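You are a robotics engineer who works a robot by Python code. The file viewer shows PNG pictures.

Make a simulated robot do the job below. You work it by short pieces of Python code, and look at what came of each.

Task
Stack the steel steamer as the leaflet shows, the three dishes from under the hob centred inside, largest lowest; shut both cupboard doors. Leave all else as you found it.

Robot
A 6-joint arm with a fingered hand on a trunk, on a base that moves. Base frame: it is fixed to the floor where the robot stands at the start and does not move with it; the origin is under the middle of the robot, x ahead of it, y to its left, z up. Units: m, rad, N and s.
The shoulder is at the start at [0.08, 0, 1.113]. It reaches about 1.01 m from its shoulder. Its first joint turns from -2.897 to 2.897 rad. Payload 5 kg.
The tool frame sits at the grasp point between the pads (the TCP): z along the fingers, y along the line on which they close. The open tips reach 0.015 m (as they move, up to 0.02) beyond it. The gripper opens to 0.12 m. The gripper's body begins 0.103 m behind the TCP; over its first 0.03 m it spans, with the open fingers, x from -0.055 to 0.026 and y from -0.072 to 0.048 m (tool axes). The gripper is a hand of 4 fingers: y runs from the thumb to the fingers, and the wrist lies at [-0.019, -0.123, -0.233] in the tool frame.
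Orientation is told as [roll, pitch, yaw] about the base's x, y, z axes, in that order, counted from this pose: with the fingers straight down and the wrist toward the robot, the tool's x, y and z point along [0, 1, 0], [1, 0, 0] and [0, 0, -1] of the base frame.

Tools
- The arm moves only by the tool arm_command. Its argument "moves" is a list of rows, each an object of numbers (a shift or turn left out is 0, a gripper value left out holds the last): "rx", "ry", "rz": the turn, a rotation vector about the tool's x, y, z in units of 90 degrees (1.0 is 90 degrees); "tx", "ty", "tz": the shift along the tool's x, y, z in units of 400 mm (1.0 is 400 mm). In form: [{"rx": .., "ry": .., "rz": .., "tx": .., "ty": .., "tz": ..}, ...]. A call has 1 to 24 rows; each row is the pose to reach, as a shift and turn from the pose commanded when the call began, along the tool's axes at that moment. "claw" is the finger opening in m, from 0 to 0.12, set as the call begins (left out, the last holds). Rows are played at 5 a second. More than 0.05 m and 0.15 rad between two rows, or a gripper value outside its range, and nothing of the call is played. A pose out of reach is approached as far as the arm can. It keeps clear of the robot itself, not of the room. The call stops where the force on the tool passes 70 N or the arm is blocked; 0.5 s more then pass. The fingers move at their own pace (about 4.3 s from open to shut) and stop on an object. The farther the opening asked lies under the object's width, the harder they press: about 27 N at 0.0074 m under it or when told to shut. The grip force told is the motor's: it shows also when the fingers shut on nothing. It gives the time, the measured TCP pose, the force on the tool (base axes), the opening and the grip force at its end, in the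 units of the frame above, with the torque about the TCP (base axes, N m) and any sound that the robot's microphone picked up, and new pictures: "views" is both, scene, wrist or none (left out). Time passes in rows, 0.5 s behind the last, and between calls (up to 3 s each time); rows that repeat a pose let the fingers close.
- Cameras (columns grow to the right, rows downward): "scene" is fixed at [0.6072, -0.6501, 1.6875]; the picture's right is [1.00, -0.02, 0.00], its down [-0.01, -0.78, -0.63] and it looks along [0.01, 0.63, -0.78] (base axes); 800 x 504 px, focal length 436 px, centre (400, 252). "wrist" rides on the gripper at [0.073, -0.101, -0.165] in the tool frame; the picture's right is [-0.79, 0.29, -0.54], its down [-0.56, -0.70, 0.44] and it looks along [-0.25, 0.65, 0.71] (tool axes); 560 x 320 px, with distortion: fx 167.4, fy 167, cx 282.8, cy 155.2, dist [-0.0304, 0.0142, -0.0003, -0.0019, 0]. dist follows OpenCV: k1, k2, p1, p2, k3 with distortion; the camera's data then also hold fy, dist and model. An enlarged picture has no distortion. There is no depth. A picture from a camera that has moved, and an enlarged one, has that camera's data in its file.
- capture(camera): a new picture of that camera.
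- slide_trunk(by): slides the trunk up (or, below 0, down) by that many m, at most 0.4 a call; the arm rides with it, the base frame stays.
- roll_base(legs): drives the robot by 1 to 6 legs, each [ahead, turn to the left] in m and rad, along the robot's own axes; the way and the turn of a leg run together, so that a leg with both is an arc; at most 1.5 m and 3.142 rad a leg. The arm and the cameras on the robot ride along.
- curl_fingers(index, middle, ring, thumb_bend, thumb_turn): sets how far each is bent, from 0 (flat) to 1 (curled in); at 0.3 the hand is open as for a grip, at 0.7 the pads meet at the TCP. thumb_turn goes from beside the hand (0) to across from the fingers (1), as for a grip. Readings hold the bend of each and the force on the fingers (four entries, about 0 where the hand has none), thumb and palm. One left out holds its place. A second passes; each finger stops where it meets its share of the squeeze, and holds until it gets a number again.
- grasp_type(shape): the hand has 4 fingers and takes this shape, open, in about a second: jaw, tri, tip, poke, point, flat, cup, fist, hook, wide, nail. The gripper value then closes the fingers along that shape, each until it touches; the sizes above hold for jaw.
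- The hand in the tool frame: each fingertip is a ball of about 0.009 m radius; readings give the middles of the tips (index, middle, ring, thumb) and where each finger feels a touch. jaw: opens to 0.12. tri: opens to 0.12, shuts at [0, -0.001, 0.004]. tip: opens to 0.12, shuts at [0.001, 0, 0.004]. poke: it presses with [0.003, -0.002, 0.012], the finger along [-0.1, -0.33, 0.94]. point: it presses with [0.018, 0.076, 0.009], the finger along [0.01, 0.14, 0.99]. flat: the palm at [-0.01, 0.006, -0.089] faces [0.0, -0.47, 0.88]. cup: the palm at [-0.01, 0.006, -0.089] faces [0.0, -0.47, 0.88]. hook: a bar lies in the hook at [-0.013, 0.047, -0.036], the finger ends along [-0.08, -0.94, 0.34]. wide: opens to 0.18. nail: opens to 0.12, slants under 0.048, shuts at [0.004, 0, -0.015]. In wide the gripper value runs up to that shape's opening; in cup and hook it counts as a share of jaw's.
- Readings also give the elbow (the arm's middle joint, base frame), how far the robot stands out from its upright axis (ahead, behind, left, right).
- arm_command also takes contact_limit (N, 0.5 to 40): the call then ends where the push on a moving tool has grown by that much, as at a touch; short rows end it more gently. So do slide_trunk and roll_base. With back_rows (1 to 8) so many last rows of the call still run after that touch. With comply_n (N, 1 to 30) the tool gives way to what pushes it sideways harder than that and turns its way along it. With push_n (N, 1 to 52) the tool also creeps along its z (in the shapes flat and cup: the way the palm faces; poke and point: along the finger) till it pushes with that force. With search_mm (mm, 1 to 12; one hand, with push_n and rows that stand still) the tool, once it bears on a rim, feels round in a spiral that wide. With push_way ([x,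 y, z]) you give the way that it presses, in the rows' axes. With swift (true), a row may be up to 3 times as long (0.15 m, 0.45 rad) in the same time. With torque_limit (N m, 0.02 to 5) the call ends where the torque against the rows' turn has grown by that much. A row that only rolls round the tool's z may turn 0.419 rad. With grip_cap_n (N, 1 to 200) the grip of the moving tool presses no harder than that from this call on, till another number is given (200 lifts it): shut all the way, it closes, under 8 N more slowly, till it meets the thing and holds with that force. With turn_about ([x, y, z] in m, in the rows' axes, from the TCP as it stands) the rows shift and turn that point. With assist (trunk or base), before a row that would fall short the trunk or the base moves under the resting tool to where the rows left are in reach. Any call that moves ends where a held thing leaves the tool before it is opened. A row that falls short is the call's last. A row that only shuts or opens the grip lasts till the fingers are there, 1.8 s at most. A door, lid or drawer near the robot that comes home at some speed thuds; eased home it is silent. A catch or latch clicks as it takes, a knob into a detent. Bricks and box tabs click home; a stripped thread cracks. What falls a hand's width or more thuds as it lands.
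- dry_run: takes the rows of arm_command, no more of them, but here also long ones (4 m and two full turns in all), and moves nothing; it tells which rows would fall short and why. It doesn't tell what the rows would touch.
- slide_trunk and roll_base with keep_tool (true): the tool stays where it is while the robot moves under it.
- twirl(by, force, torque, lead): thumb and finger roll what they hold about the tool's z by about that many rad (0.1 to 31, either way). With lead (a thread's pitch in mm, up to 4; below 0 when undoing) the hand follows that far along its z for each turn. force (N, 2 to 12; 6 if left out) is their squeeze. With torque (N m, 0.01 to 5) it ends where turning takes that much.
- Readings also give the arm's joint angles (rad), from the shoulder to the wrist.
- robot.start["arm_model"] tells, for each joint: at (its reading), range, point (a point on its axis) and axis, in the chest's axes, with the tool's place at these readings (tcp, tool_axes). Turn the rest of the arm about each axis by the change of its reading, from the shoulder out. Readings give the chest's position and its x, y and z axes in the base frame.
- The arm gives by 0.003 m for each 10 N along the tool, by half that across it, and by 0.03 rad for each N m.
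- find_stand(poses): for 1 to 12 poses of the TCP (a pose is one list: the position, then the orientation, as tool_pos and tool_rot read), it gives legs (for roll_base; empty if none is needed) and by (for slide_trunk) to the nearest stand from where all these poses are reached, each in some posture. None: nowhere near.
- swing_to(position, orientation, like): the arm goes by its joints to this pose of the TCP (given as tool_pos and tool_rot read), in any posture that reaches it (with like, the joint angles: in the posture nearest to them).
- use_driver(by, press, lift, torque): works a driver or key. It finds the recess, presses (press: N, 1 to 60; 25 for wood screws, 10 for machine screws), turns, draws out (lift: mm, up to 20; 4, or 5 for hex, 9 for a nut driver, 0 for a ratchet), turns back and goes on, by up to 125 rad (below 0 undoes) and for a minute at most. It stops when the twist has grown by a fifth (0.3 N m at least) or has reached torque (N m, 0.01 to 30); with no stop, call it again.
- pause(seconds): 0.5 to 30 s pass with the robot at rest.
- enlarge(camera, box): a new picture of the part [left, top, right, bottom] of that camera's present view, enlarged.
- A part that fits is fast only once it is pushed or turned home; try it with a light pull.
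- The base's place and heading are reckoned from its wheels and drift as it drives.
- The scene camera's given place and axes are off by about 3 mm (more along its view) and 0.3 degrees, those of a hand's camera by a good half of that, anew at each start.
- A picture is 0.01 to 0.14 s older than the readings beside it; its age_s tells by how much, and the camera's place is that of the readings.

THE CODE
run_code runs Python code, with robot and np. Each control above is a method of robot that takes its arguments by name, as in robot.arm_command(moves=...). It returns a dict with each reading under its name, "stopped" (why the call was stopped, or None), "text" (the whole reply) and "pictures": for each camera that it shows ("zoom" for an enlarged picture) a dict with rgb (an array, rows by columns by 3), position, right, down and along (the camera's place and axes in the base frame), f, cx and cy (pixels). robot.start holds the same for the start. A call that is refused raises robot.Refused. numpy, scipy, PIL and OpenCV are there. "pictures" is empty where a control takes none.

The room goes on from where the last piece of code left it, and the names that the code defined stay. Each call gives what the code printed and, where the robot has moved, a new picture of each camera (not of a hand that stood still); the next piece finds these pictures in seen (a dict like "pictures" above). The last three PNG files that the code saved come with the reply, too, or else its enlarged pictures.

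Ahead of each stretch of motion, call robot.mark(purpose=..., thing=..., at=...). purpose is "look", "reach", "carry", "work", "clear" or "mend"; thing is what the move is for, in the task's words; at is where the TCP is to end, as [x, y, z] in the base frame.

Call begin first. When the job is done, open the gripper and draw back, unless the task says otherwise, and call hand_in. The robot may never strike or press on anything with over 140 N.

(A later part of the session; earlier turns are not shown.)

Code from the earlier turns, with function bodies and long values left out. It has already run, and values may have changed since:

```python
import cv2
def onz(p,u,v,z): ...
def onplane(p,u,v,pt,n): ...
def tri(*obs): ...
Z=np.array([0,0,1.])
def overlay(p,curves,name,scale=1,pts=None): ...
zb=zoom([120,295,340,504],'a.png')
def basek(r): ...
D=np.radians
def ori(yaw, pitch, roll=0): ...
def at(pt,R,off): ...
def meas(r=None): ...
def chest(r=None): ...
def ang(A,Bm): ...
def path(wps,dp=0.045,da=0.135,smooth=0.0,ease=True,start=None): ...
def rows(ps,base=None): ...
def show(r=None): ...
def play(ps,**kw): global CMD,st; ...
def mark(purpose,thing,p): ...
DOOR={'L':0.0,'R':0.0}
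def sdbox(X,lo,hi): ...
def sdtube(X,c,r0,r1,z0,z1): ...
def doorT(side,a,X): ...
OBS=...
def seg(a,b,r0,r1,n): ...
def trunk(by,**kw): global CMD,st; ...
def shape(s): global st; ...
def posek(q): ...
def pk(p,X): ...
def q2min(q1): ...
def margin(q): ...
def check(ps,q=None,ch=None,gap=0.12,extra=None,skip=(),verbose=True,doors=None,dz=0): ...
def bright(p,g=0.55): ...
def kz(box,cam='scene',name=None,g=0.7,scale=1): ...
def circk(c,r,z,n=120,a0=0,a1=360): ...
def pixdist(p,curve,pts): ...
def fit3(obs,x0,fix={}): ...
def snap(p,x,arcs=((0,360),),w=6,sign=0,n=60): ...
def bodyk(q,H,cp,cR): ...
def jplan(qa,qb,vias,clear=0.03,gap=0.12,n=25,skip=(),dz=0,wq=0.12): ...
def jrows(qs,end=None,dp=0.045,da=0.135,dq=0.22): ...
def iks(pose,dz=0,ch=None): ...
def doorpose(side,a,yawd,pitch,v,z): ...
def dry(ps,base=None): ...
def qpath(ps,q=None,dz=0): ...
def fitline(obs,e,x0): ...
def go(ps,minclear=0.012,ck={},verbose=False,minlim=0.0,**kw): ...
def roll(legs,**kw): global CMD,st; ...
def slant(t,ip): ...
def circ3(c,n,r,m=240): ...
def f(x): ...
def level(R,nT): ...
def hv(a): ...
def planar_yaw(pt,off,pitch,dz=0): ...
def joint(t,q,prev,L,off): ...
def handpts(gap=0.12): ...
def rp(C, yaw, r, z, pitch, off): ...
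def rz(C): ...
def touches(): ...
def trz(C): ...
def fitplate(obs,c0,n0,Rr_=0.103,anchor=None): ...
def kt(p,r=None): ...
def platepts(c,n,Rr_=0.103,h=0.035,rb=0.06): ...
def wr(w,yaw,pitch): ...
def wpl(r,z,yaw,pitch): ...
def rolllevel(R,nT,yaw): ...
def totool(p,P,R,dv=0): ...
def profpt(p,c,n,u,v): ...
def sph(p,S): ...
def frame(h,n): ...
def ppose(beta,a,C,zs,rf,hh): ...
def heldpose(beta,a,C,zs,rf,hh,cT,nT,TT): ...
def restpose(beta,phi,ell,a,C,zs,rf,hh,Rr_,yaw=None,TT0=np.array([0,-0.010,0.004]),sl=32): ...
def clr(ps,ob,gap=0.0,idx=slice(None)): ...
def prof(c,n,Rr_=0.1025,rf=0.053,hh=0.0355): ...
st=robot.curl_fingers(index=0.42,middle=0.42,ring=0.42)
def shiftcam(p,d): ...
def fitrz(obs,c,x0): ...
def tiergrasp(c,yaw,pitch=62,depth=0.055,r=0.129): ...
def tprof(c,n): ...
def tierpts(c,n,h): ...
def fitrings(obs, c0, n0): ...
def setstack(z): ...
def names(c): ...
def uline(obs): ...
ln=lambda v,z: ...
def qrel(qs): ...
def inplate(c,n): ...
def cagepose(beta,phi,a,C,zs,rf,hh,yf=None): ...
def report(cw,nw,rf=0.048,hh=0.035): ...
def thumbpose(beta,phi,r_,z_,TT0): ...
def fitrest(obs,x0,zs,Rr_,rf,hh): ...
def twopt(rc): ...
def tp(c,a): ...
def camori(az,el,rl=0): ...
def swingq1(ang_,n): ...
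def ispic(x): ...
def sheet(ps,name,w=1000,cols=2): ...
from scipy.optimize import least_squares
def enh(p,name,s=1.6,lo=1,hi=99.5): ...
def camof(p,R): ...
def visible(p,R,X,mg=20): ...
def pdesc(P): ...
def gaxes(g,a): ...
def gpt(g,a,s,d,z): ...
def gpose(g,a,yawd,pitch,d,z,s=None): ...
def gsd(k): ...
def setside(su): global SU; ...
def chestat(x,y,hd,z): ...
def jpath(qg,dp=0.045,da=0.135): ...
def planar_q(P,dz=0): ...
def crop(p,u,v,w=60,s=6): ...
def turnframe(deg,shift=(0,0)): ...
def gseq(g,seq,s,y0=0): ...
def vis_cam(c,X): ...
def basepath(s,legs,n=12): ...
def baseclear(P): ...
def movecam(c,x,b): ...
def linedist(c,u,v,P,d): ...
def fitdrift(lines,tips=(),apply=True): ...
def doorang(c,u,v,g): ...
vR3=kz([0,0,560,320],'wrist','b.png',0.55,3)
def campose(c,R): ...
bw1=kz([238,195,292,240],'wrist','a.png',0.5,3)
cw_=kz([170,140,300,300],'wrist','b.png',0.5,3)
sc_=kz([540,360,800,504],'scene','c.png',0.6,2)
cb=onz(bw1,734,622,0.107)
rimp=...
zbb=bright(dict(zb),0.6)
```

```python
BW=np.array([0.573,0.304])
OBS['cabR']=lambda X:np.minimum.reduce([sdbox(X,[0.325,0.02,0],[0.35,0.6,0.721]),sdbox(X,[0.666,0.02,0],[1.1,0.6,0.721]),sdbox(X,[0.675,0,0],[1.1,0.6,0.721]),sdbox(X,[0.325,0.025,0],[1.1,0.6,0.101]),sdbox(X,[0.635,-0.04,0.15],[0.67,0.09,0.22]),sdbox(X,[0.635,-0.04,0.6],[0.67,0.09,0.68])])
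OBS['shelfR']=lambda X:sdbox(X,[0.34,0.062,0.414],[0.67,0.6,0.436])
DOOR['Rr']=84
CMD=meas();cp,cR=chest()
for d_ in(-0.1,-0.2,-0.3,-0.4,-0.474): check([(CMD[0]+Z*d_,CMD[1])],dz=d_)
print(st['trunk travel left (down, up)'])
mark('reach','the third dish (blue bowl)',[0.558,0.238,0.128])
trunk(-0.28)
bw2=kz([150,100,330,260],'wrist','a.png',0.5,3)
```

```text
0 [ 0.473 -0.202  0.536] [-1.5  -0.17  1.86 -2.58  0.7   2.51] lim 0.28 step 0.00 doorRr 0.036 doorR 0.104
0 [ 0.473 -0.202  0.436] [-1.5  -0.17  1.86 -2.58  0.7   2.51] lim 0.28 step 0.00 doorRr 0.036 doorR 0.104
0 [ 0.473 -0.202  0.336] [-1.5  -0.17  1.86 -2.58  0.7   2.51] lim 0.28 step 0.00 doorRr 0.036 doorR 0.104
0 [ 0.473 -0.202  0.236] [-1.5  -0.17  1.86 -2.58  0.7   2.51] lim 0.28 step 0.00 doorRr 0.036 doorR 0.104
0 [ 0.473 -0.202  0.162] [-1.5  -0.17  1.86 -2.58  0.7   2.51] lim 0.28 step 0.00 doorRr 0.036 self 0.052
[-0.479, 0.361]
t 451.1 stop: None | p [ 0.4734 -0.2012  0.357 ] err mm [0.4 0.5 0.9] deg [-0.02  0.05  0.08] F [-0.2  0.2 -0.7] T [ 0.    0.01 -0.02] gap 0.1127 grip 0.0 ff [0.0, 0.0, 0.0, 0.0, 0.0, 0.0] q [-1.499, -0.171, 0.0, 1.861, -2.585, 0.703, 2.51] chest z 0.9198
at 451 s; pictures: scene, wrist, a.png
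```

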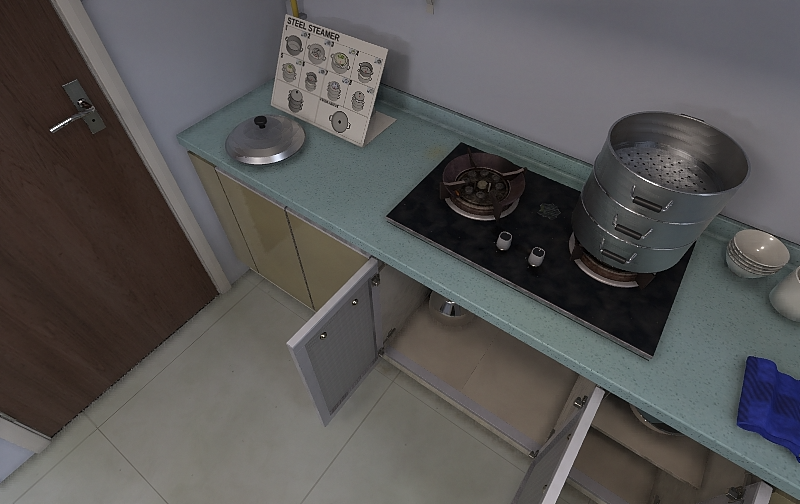

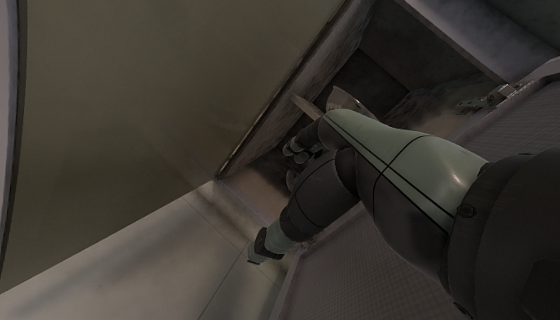

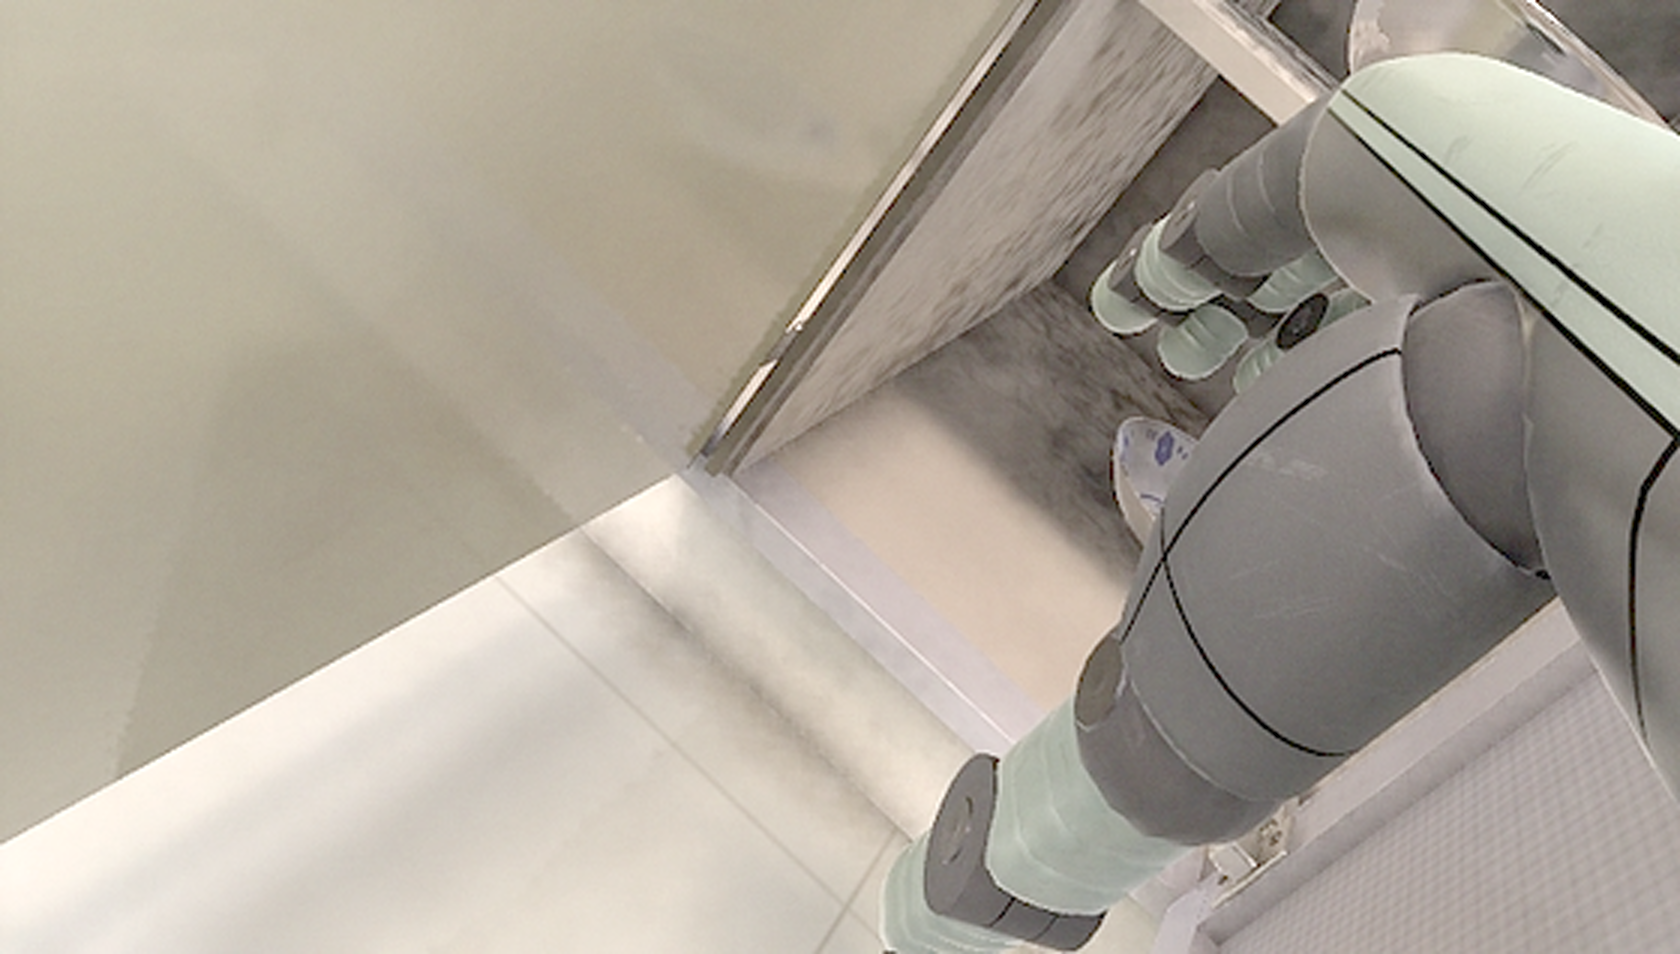

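```python
dz=0.725-st['chest position'][2]
CMD=meas()
P1=(np.array([0.515,-0.01,0.20]),ori(83,33))
wps=[wr([0.535,-0.335,0.28],104,47),wr([0.51,-0.29,0.24],98,35),P1]
ps=path(wps,smooth=0.6,da=0.08,start=(CMD[0]+Z*dz,CMD[1]))
o=check(ps,dz=dz)
assert min(x[1] for x in o)>0.012 and min(x[2] for x in o)>0.1
trunk(dz)
CMD=meas()
go(path(wps,smooth=0.6,da=0.06),claw=0.045)
bw3=kz([0,0,560,320],'wrist','a.png',0.5,3)
```

```text
0 [ 0.471 -0.188  0.166] [-1.51 -0.15  1.83 -2.56  0.65  2.49] lim 0.30 step 0.05 doorRr 0.031 self 0.050
1 [ 0.467 -0.163  0.174] [-1.53 -0.12  1.77 -2.51  0.56  2.46] lim 0.35 step 0.10 doorRr 0.026 self 0.047
2 [ 0.463 -0.138  0.181] [-1.54 -0.08  1.71 -2.44  0.46  2.4 ] lim 0.43 step 0.10 doorRr 0.022 self 0.044
3 [ 0.459 -0.114  0.189] [-1.56 -0.04  1.64 -2.32  0.36  2.29] lim 0.54 step 0.11 doorRr 0.022 self 0.041
4 [ 0.456 -0.091  0.195] [-1.58 -0.    1.56 -2.13  0.26  2.11] lim 0.72 step 0.19 doorRr 0.026 self 0.037
5 [ 0.455 -0.07   0.199] [-1.6   0.04  1.48 -1.75  0.18  1.73] lim 0.76 step 0.38 self 0.029 doorRr 0.033
6 [ 0.455 -0.05   0.204] [-1.62  0.08  1.39 -0.99  0.14  0.98] lim 0.80 step 0.76 self 0.022 doorRr 0.042
7 [ 0.462 -0.033  0.206] [-1.63  0.12  1.31 -0.31  0.18  0.3 ] lim 0.84 step 0.68 self 0.016 doorRr 0.049
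8 [ 0.478 -0.025  0.204] [-1.64  0.14  1.27  0.12  0.21 -0.12] lim 0.86 step 0.42 self 0.014 doorRr 0.053
9 [ 0.495 -0.018  0.202] [-1.64  0.15  1.24  0.41  0.26 -0.4 ] lim 0.87 step 0.29 self 0.013 floor 0.054
10 [ 0.508 -0.013  0.201] [-1.65  0.17  1.2   0.56  0.31 -0.55] lim 0.89 step 0.16 self 0.013 floor 0.048
11 [ 0.515 -0.01   0.2  ] [-1.65  0.18  1.18  0.62  0.34 -0.61] lim 0.90 step 0.06 self 0.013 floor 0.045
t 455.9 stop: None | p [ 0.474  -0.202   0.1976] err mm [ 0.6 -0.8 -0.1] deg [-0.05 -0.02  0.  ] F [-0.9  0.1 -0.1] T [ 0.01 -0.02  0.03] gap 0.1127 grip 0.1 ff [0.0, 0.0, 0.0, 0.0, 0.0, 0.1] q [-1.497, -0.171, 0.0, 1.857, -2.585, 0.702, 2.508] chest z 0.7605
   > out of reach, approached as far as the arm can: row 1 (row 1: the arm would meet the robot's body; short by 0.036 m and 0.0 rad)
rows 15 clear 0.022 lim 0.30 step 0.50 would fall short: row 5, 6, 7, 8, 9, 10, 11, 12, 13, 14, 15 (row 5: the arm would meet the robot's body; short by 0.009 m and 0.017 rad; the last pose is in reach with the trunk moved by 0.05 m; with assist the robot looks for a place from which the rows are in reach)
0 [ 0.472 -0.191  0.197] [-1.51 -0.16  1.83 -2.56  0.65  2.49] lim 0.30 step 0.05 doorRr 0.032 self 0.084
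1 [ 0.469 -0.172  0.196] [-1.52 -0.13  1.76 -2.5   0.56  2.44] lim 0.36 step 0.09 doorRr 0.028 self 0.080
2 [ 0.465 -0.152  0.196] [-1.53 -0.1   1.69 -2.42  0.47  2.37] lim 0.44 step 0.09 doorRr 0.024 self 0.075
3 [ 0.462 -0.133  0.195] [-1.55 -0.07  1.62 -2.3   0.39  2.26] lim 0.56 step 0.12 doorRr 0.022 self 0.068
4 [ 0.459 -0.113  0.194] [-1.56 -0.03  1.54 -2.11  0.31  2.07] lim 0.69 step 0.19 doorRr 0.022 self 0.057
5 [ 0.456 -0.095  0.195] [-1.58  0.    1.46 -1.82  0.24  1.79] lim 0.72 step 0.29 doorRr 0.024 self 0.047
6 [ 0.455 -0.079  0.198] [-1.59  0.04  1.39 -1.42  0.2   1.39] lim 0.76 step 0.41 doorRr 0.029 self 0.041
7 [ 0.455 -0.063  0.201] [-1.61  0.07  1.32 -0.91  0.2   0.89] lim 0.79 step 0.50 doorRr 0.036 self 0.036
8 [ 0.455 -0.047  0.204] [-1.62  0.11  1.24 -0.49  0.24  0.48] lim 0.83 step 0.42 self 0.034 doorRr 0.043
9 [ 0.46  -0.034  0.206] [-1.63  0.15  1.17 -0.21  0.29  0.2 ] lim 0.87 step 0.28 self 0.030 doorRr 0.050
10 [ 0.472 -0.027  0.205] [-1.64  0.16  1.13  0.    0.32 -0.  ] lim 0.88 step 0.21 self 0.028 doorRr 0.052
11 [ 0.486 -0.022  0.203] [-1.64  0.18  1.1   0.18  0.35 -0.17] lim 0.90 step 0.18 self 0.027 doorRr 0.054
12 [ 0.499 -0.016  0.202] [-1.65  0.2   1.06  0.33  0.39 -0.31] lim 0.92 step 0.15 self 0.027 floor 0.052
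13 [ 0.51  -0.012  0.201] [-1.65  0.21  1.03  0.42  0.43 -0.4 ] lim 0.93 step 0.10 self 0.027 floor 0.047
14 [ 0.515 -0.01   0.2  ] [-1.65  0.22  1.01  0.46  0.45 -0.44] lim 0.94 step 0.04 self 0.028 floor 0.045
Traceback (most recent call last):
  File "code257", line 11, in <module>
    go(path(wps,smooth=0.6,da=0.06),claw=0.045)
    ~~^^^^^^^^^^^^^^^^^^^^^^^^^^^^^^^^^^^^^^^^^
  File "code53", line 7, in go
    if bad: raise RuntimeError('path not clear; nothing moved')
            ^^^^^^^^^^^^^^^^^^^^^^^^^^^^^^^^^^^^^^^^^^^^^^^^^^^
RuntimeError: path not clear; nothing moved
at 456 s; pictures: scene, wrist
```

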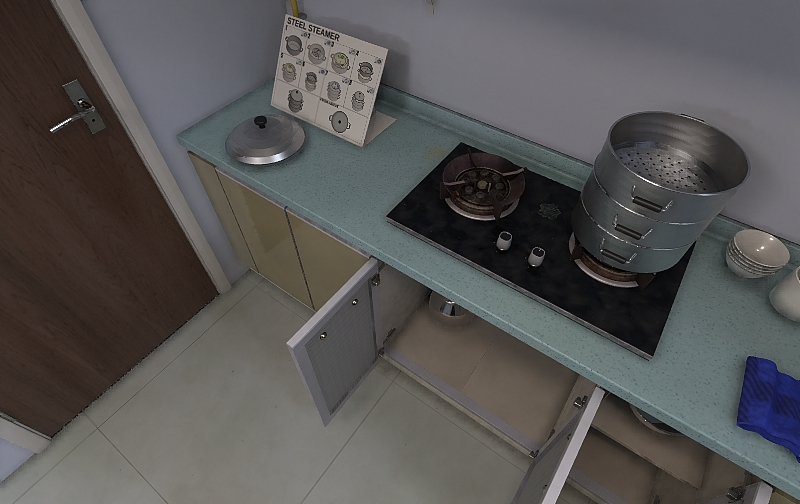

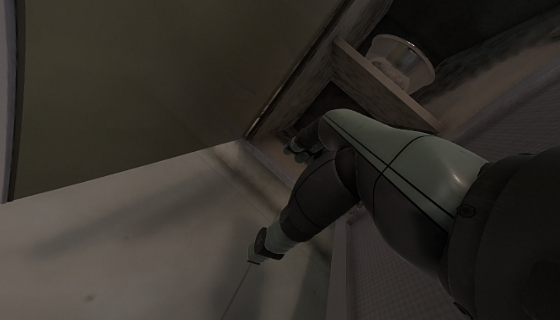

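```python
CMD=meas()
P1=(np.array([0.515,0.0,0.275]),ori(83,30))
wps=[wr([0.535,-0.335,0.335],104,45),wr([0.51,-0.28,0.30],98,31),P1]
go(path(wps,smooth=0.6,da=0.06),claw=0.045,verbose=True)
bw3=kz([0,0,560,320],'wrist','a.png',0.5,3)
```

```text
rows 16 clear 0.021 lim 0.29 step 0.62 every row is in reach
0 [ 0.472 -0.192  0.203] [-1.5  -0.16  1.84 -2.57  0.67  2.5 ] lim 0.29 step 0.03 doorRr 0.033 self 0.086
1 [ 0.469 -0.174  0.213] [-1.52 -0.14  1.82 -2.54  0.61  2.48] lim 0.33 step 0.06 doorRr 0.028 self 0.085
2 [ 0.466 -0.156  0.223] [-1.53 -0.11  1.79 -2.5   0.54  2.46] lim 0.36 step 0.07 doorRr 0.025 self 0.084
3 [ 0.463 -0.138  0.234] [-1.54 -0.09  1.75 -2.45  0.47  2.42] lim 0.41 step 0.07 doorRr 0.022 self 0.083
4 [ 0.459 -0.12   0.244] [-1.56 -0.06  1.71 -2.39  0.41  2.37] lim 0.47 step 0.07 doorRr 0.021 doorR 0.082
5 [ 0.457 -0.102  0.253] [-1.57 -0.03  1.67 -2.3   0.34  2.29] lim 0.56 step 0.09 doorRr 0.023 doorR 0.077
6 [ 0.455 -0.085  0.261] [-1.58 -0.    1.62 -2.16  0.27  2.16] lim 0.70 step 0.13 doorRr 0.026 doorR 0.072
7 [ 0.455 -0.069  0.268] [-1.6   0.03  1.56 -1.93  0.2   1.93] lim 0.75 step 0.23 doorRr 0.031 doorR 0.067
8 [ 0.455 -0.053  0.274] [-1.61  0.06  1.5  -1.49  0.15  1.49] lim 0.78 step 0.44 doorRr 0.037 doorR 0.062
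9 [ 0.455 -0.037  0.28 ] [-1.62  0.1   1.44 -0.87  0.15  0.87] lim 0.82 step 0.62 doorRr 0.044 doorR 0.057
10 [ 0.459 -0.023  0.284] [-1.63  0.13  1.38 -0.37  0.18  0.37] lim 0.85 step 0.50 doorRr 0.050 doorR 0.054
11 [ 0.472 -0.016  0.282] [-1.64  0.14  1.35 -0.01  0.19  0.01] lim 0.86 step 0.36 doorRr 0.053 doorR 0.055
12 [ 0.485 -0.011  0.28 ] [-1.64  0.15  1.32  0.27  0.22 -0.27] lim 0.87 step 0.29 doorRr 0.055 doorR 0.057
13 [ 0.499 -0.006  0.278] [-1.64  0.17  1.29  0.49  0.26 -0.49] lim 0.89 step 0.21 doorRr 0.057 doorR 0.059
14 [ 0.51  -0.002  0.276] [-1.65  0.18  1.27  0.61  0.3  -0.61] lim 0.90 step 0.12 doorRr 0.059 doorR 0.061
15 [0.515 0.    0.275] [-1.65  0.18  1.26  0.66  0.32 -0.66] lim 0.90 step 0.05 doorRr 0.060 doorR 0.062
t 462.7 stop: None | p [0.515  0.0003 0.2747] err mm [-0.   0.3 -0.3] deg [-0.15  0.25 -0.08] F [ 0.3 -0.  -0.3] T [-0.01  0.01 -0.02] gap 0.0441 grip 0.1 ff [0.0, 0.0, 0.0, 0.0, 0.0, 0.0] q [-1.648, 0.187, 0.0, 1.257, 0.674, 0.314, -0.668] chest z 0.7605
   > joints allow a turn about the tool's z of: [2.793, 0.0]
at 463 s; pictures: scene, wrist, a.png
```

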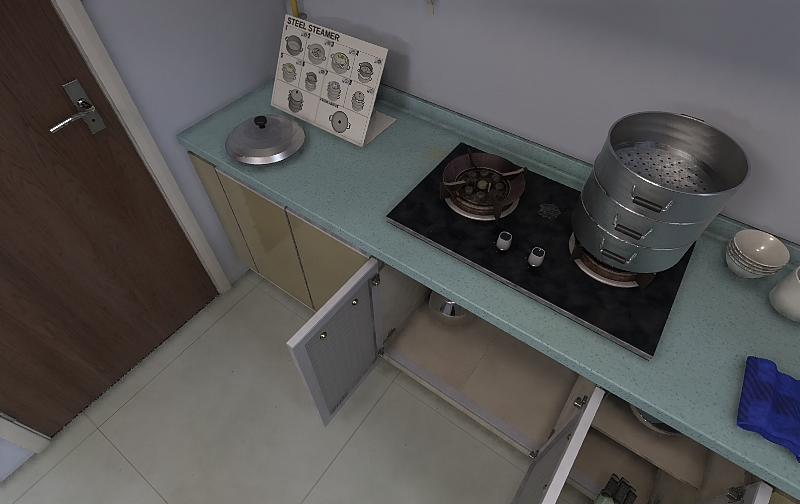

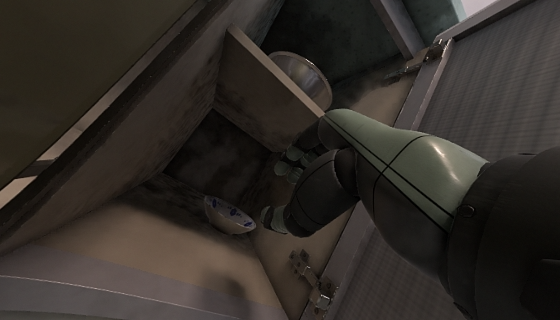

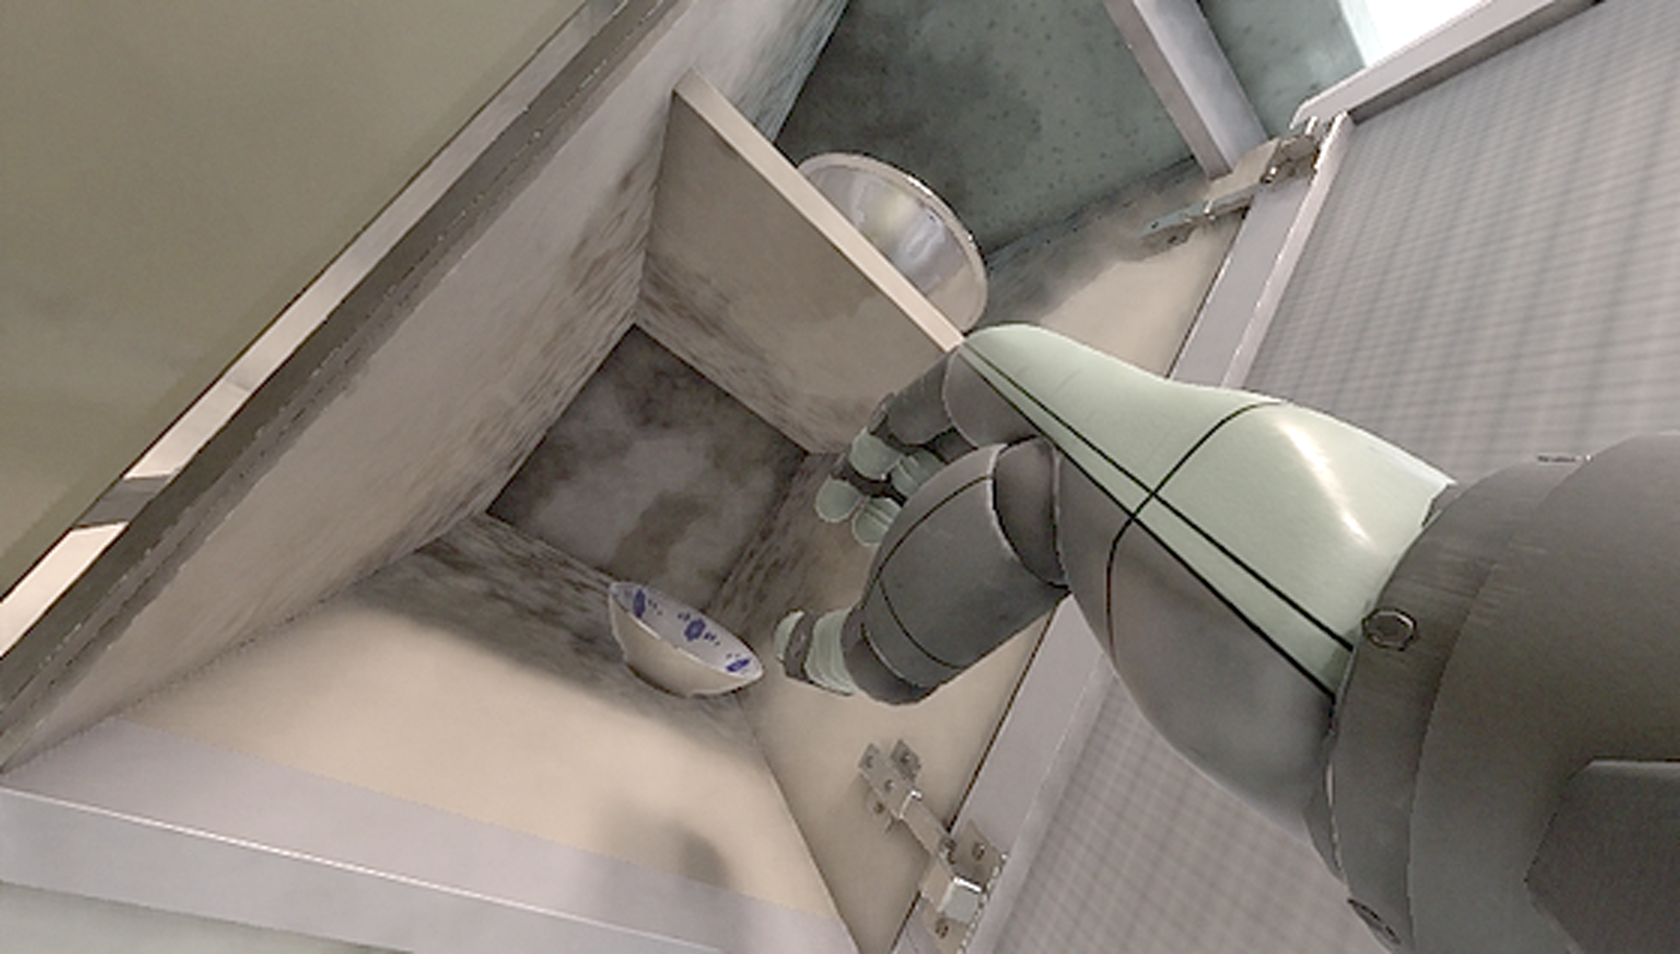

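```python
bw4=kz([196,188,264,240],'wrist','a.png',0.55,3)
```

```text
at 463 s; pictures: a.png
```

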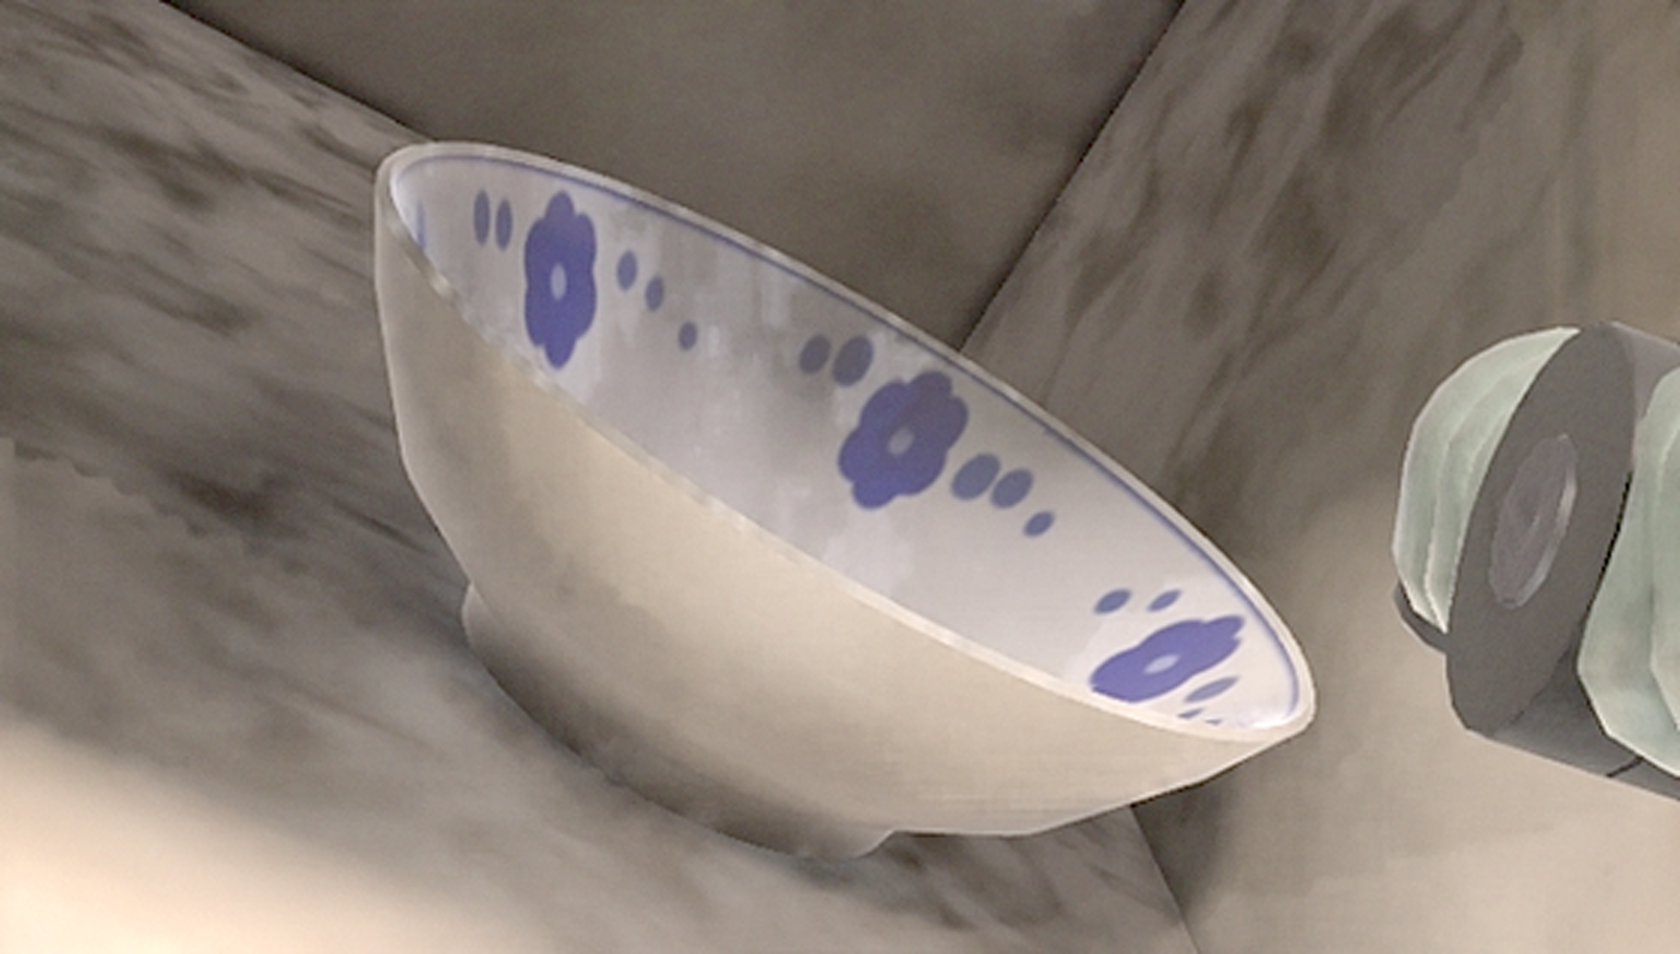

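```python
rim4=[(379,175),(395,152),(440,142),(520,152),(620,184),(740,235),(860,296),(980,367),(1100,450),(1200,535),(1280,622),(1314,690),(1305,725),(1260,738),(1190,731),(1080,697),(950,642),(820,574),(700,501),(580,415),(480,330),(410,250)]
xb,e=fit3([(bw4,rim4),(bw1,rimp)],[0.573,0.304,0.15,0.0845]);print(xb,e)
cB=np.array(xb[:3])
for u,v in[(376,250),(385,350),(402,460),(430,520),(468,582),(462,625),(1200,785),(1120,808),(1030,834),(960,834),(893,832),(872,852)]: print(np.round(profpt(bw4,cB,Z,u,v),4))
xf_,e=fit3([(bw4,[(464,632),(500,690),(570,752),(660,808),(750,845),(820,858),(865,855)])],[0.573,0.304,0.099,0.04],fix={0:xb[0],1:xb[1]});print(xf_,e)
print('flowers',tri((bw4,559,284),(bw1,760,317)),tri((bw4,901,441),(bw1,967,482)))
print('shelf',onplane(bw3,675,92,[0.35,0,0],[1,0,0]),tri((bw3,675,92),(cw_,836,180)),'corner',onz(bw3,487,512,0.099))
overlay(bw4,[circ3(cB,Z,xb[3]),circ3(xf_[:3],Z,xf_[3])],'a.png')
```

```text
[0.5693 0.2894 0.1626 0.0812] 0.0002816351595824063
[ 0.0748 -0.0115]
[ 0.0656 -0.0232]
[ 0.0546 -0.0356]
[ 0.0464 -0.0412]
[ 0.0367 -0.0463]
[ 0.034  -0.0519]
[ 0.0721 -0.017 ]
[ 0.0636 -0.0261]
[ 0.0542 -0.0361]
[ 0.0452 -0.0415]
[ 0.0366 -0.0464]
[ 0.0355 -0.0503]
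[0.5693 0.2894 0.0703 0.1078] 0.005264970605328198
flowers (array([0.5295, 0.3453, 0.148 ]), [0.0003130923380752004, 0.00031309233807513424]) (array([0.5966, 0.3528, 0.1482]), [0.00012561166348270855, 0.0001256116634827036])
shelf [0.35   0.0656 0.4226] (array([0.3512, 0.062 , 0.4203]), [0.00020177589401442172, 0.00020177589401447366]) corner [0.3422 0.6388 0.099 ]
at 463 s; pictures: a.png
```

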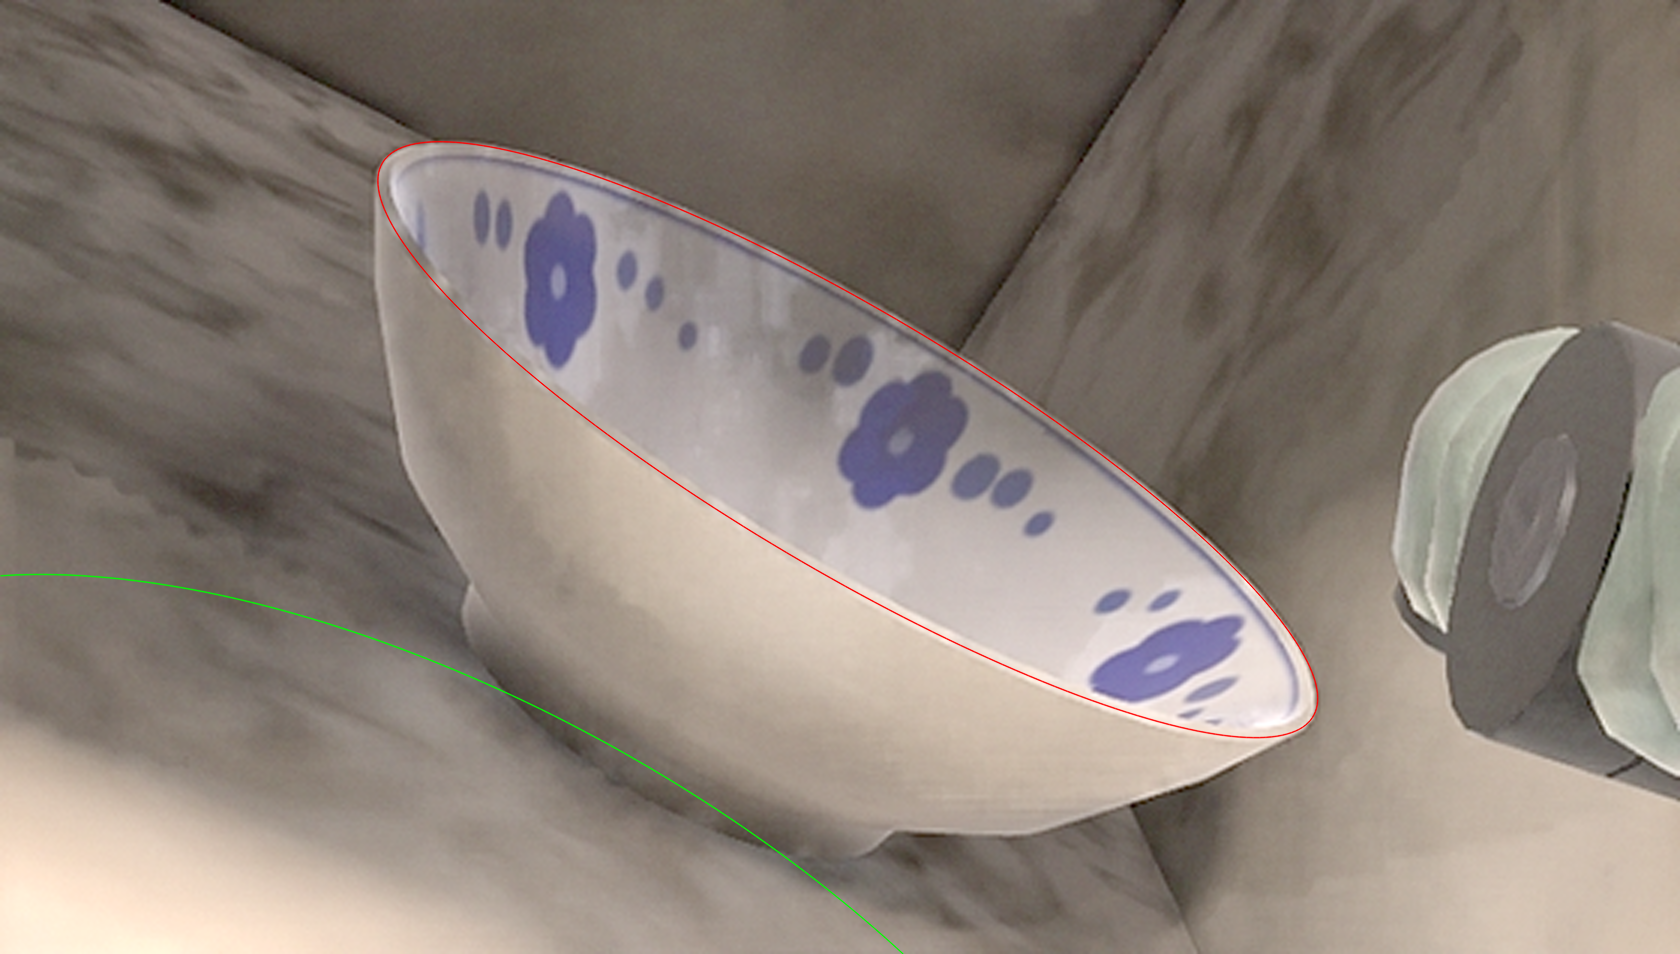

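```python
BR,BH,BF=0.0812,0.052,0.0345
def bowlgrasp(c,yaw,pitch,depth=0.032,back=0):
    h=hv(yaw);w=h*np.cos(D(52))-Z*np.sin(D(52));pt=np.array(c)-h*0.0798-Z*0.001+w*(depth-back)
    return at(pt,ori(yaw,pitch),[-0.003,0,0.004])
def bowlpts(c,n):
    return np.c_[np.vstack([circ3(c,n,BR,25),circ3(c-n*0.036,n,0.0545,13),circ3(c-n*BH,n,BF,9)]),np.full(47,0.002)]
b=basek(st);print(b[:2],np.degrees(b[2]));CMD=meas();cz=st['chest position'][2]
for hd in(0,20,40,60,74): check([CMD],ch=chestat(b[0],b[1],hd,cz),gap=0.045,skip=tuple(OBS))
print('grasp')
for pit in(38,42,46):
    G=bowlgrasp(cB,77,pit)
    check([bowlgrasp(cB,77,pit,back=0.06),G],ch=chestat(0.478,-0.62,74,0.725),gap=0.026)
```

```text
[ 0.4531 -0.7064] -0.27059038834866606
0 [0.515 0.    0.275] [-1.64  0.18  1.26  0.67  0.31 -0.67] lim 0.90 step 0.01 self 0.065
0 [0.515 0.    0.275] [-1.28  0.11  1.36  0.7   0.29 -0.69] lim 0.83 step 0.36 self 0.062
0 [0.515 0.    0.275] [-0.9   0.05  1.43  0.64  0.26 -0.63] lim 0.40 step 0.74 self 0.060
0 [0.515 0.    0.275] [-0.5  -0.    1.48  0.45  0.23 -0.45] lim 0.28 step 1.15 self 0.059
0 [0.515 0.    0.275] [-0.21 -0.02  1.5   0.25  0.21 -0.24] lim 0.26 step 1.44 self 0.059
grasp
0 [0.544 0.193 0.186] [-0.27  0.3   1.05  0.82  0.3  -0.79] lim 0.58 step 1.38 floor 0.047 self 0.050
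1 [0.552 0.228 0.139] [-0.25  0.56  0.45  0.37  0.58 -0.31] lim 0.41 step 0.60 floor -0.000 cabR 0.009
0 [0.544 0.193 0.186] [-0.27  0.29  1.11  1.22  0.23 -1.2 ] lim 0.57 step 1.38 floor 0.048 cabR 0.055
1 [0.552 0.229 0.139] [-0.25  0.5   0.62  0.52  0.41 -0.46] lim 0.58 step 0.73 floor 0.001 cabR 0.010
0 [0.544 0.193 0.187] [-0.27  0.29  1.16  1.78  0.22 -1.75] lim 0.57 step 1.38 floor 0.049 cabR 0.056
1 [0.552 0.229 0.139] [-0.25  0.48  0.72  0.76  0.29 -0.7 ] lim 0.69 step 1.05 floor 0.002 cabR 0.011
at 463 s; pictures: none, as the robot has not moved
```

```python
roll([[0,D(74)-b[2]]],keep_tool=True)
bw5=kz([0,0,560,320],'wrist','a.png',0.5,3)
sR3=kz([560,430,680,504],'scene','b.png',0.55,2)
```

```text
t 466.8 stop: None | p [ 0.5259 -0.0014  0.2747] err mm [0. 0. 0.] deg [0. 0. 0.] F [-0.1  0.1  0.3] T [ 0.02  0.04 -0.03] gap 0.0441 grip 0.0 ff [0.0, 0.1, 0.0, 0.1, 0.1, 0.0] q [-1.234, 0.101, 0.0, 1.365, 0.675, 0.291, -0.674] chest z 0.7605
   > cut short: leg 1
base [ 0.4533 -0.7075] 21.84558050370111
at 467 s; pictures: scene, wrist, a.png, b.png
```

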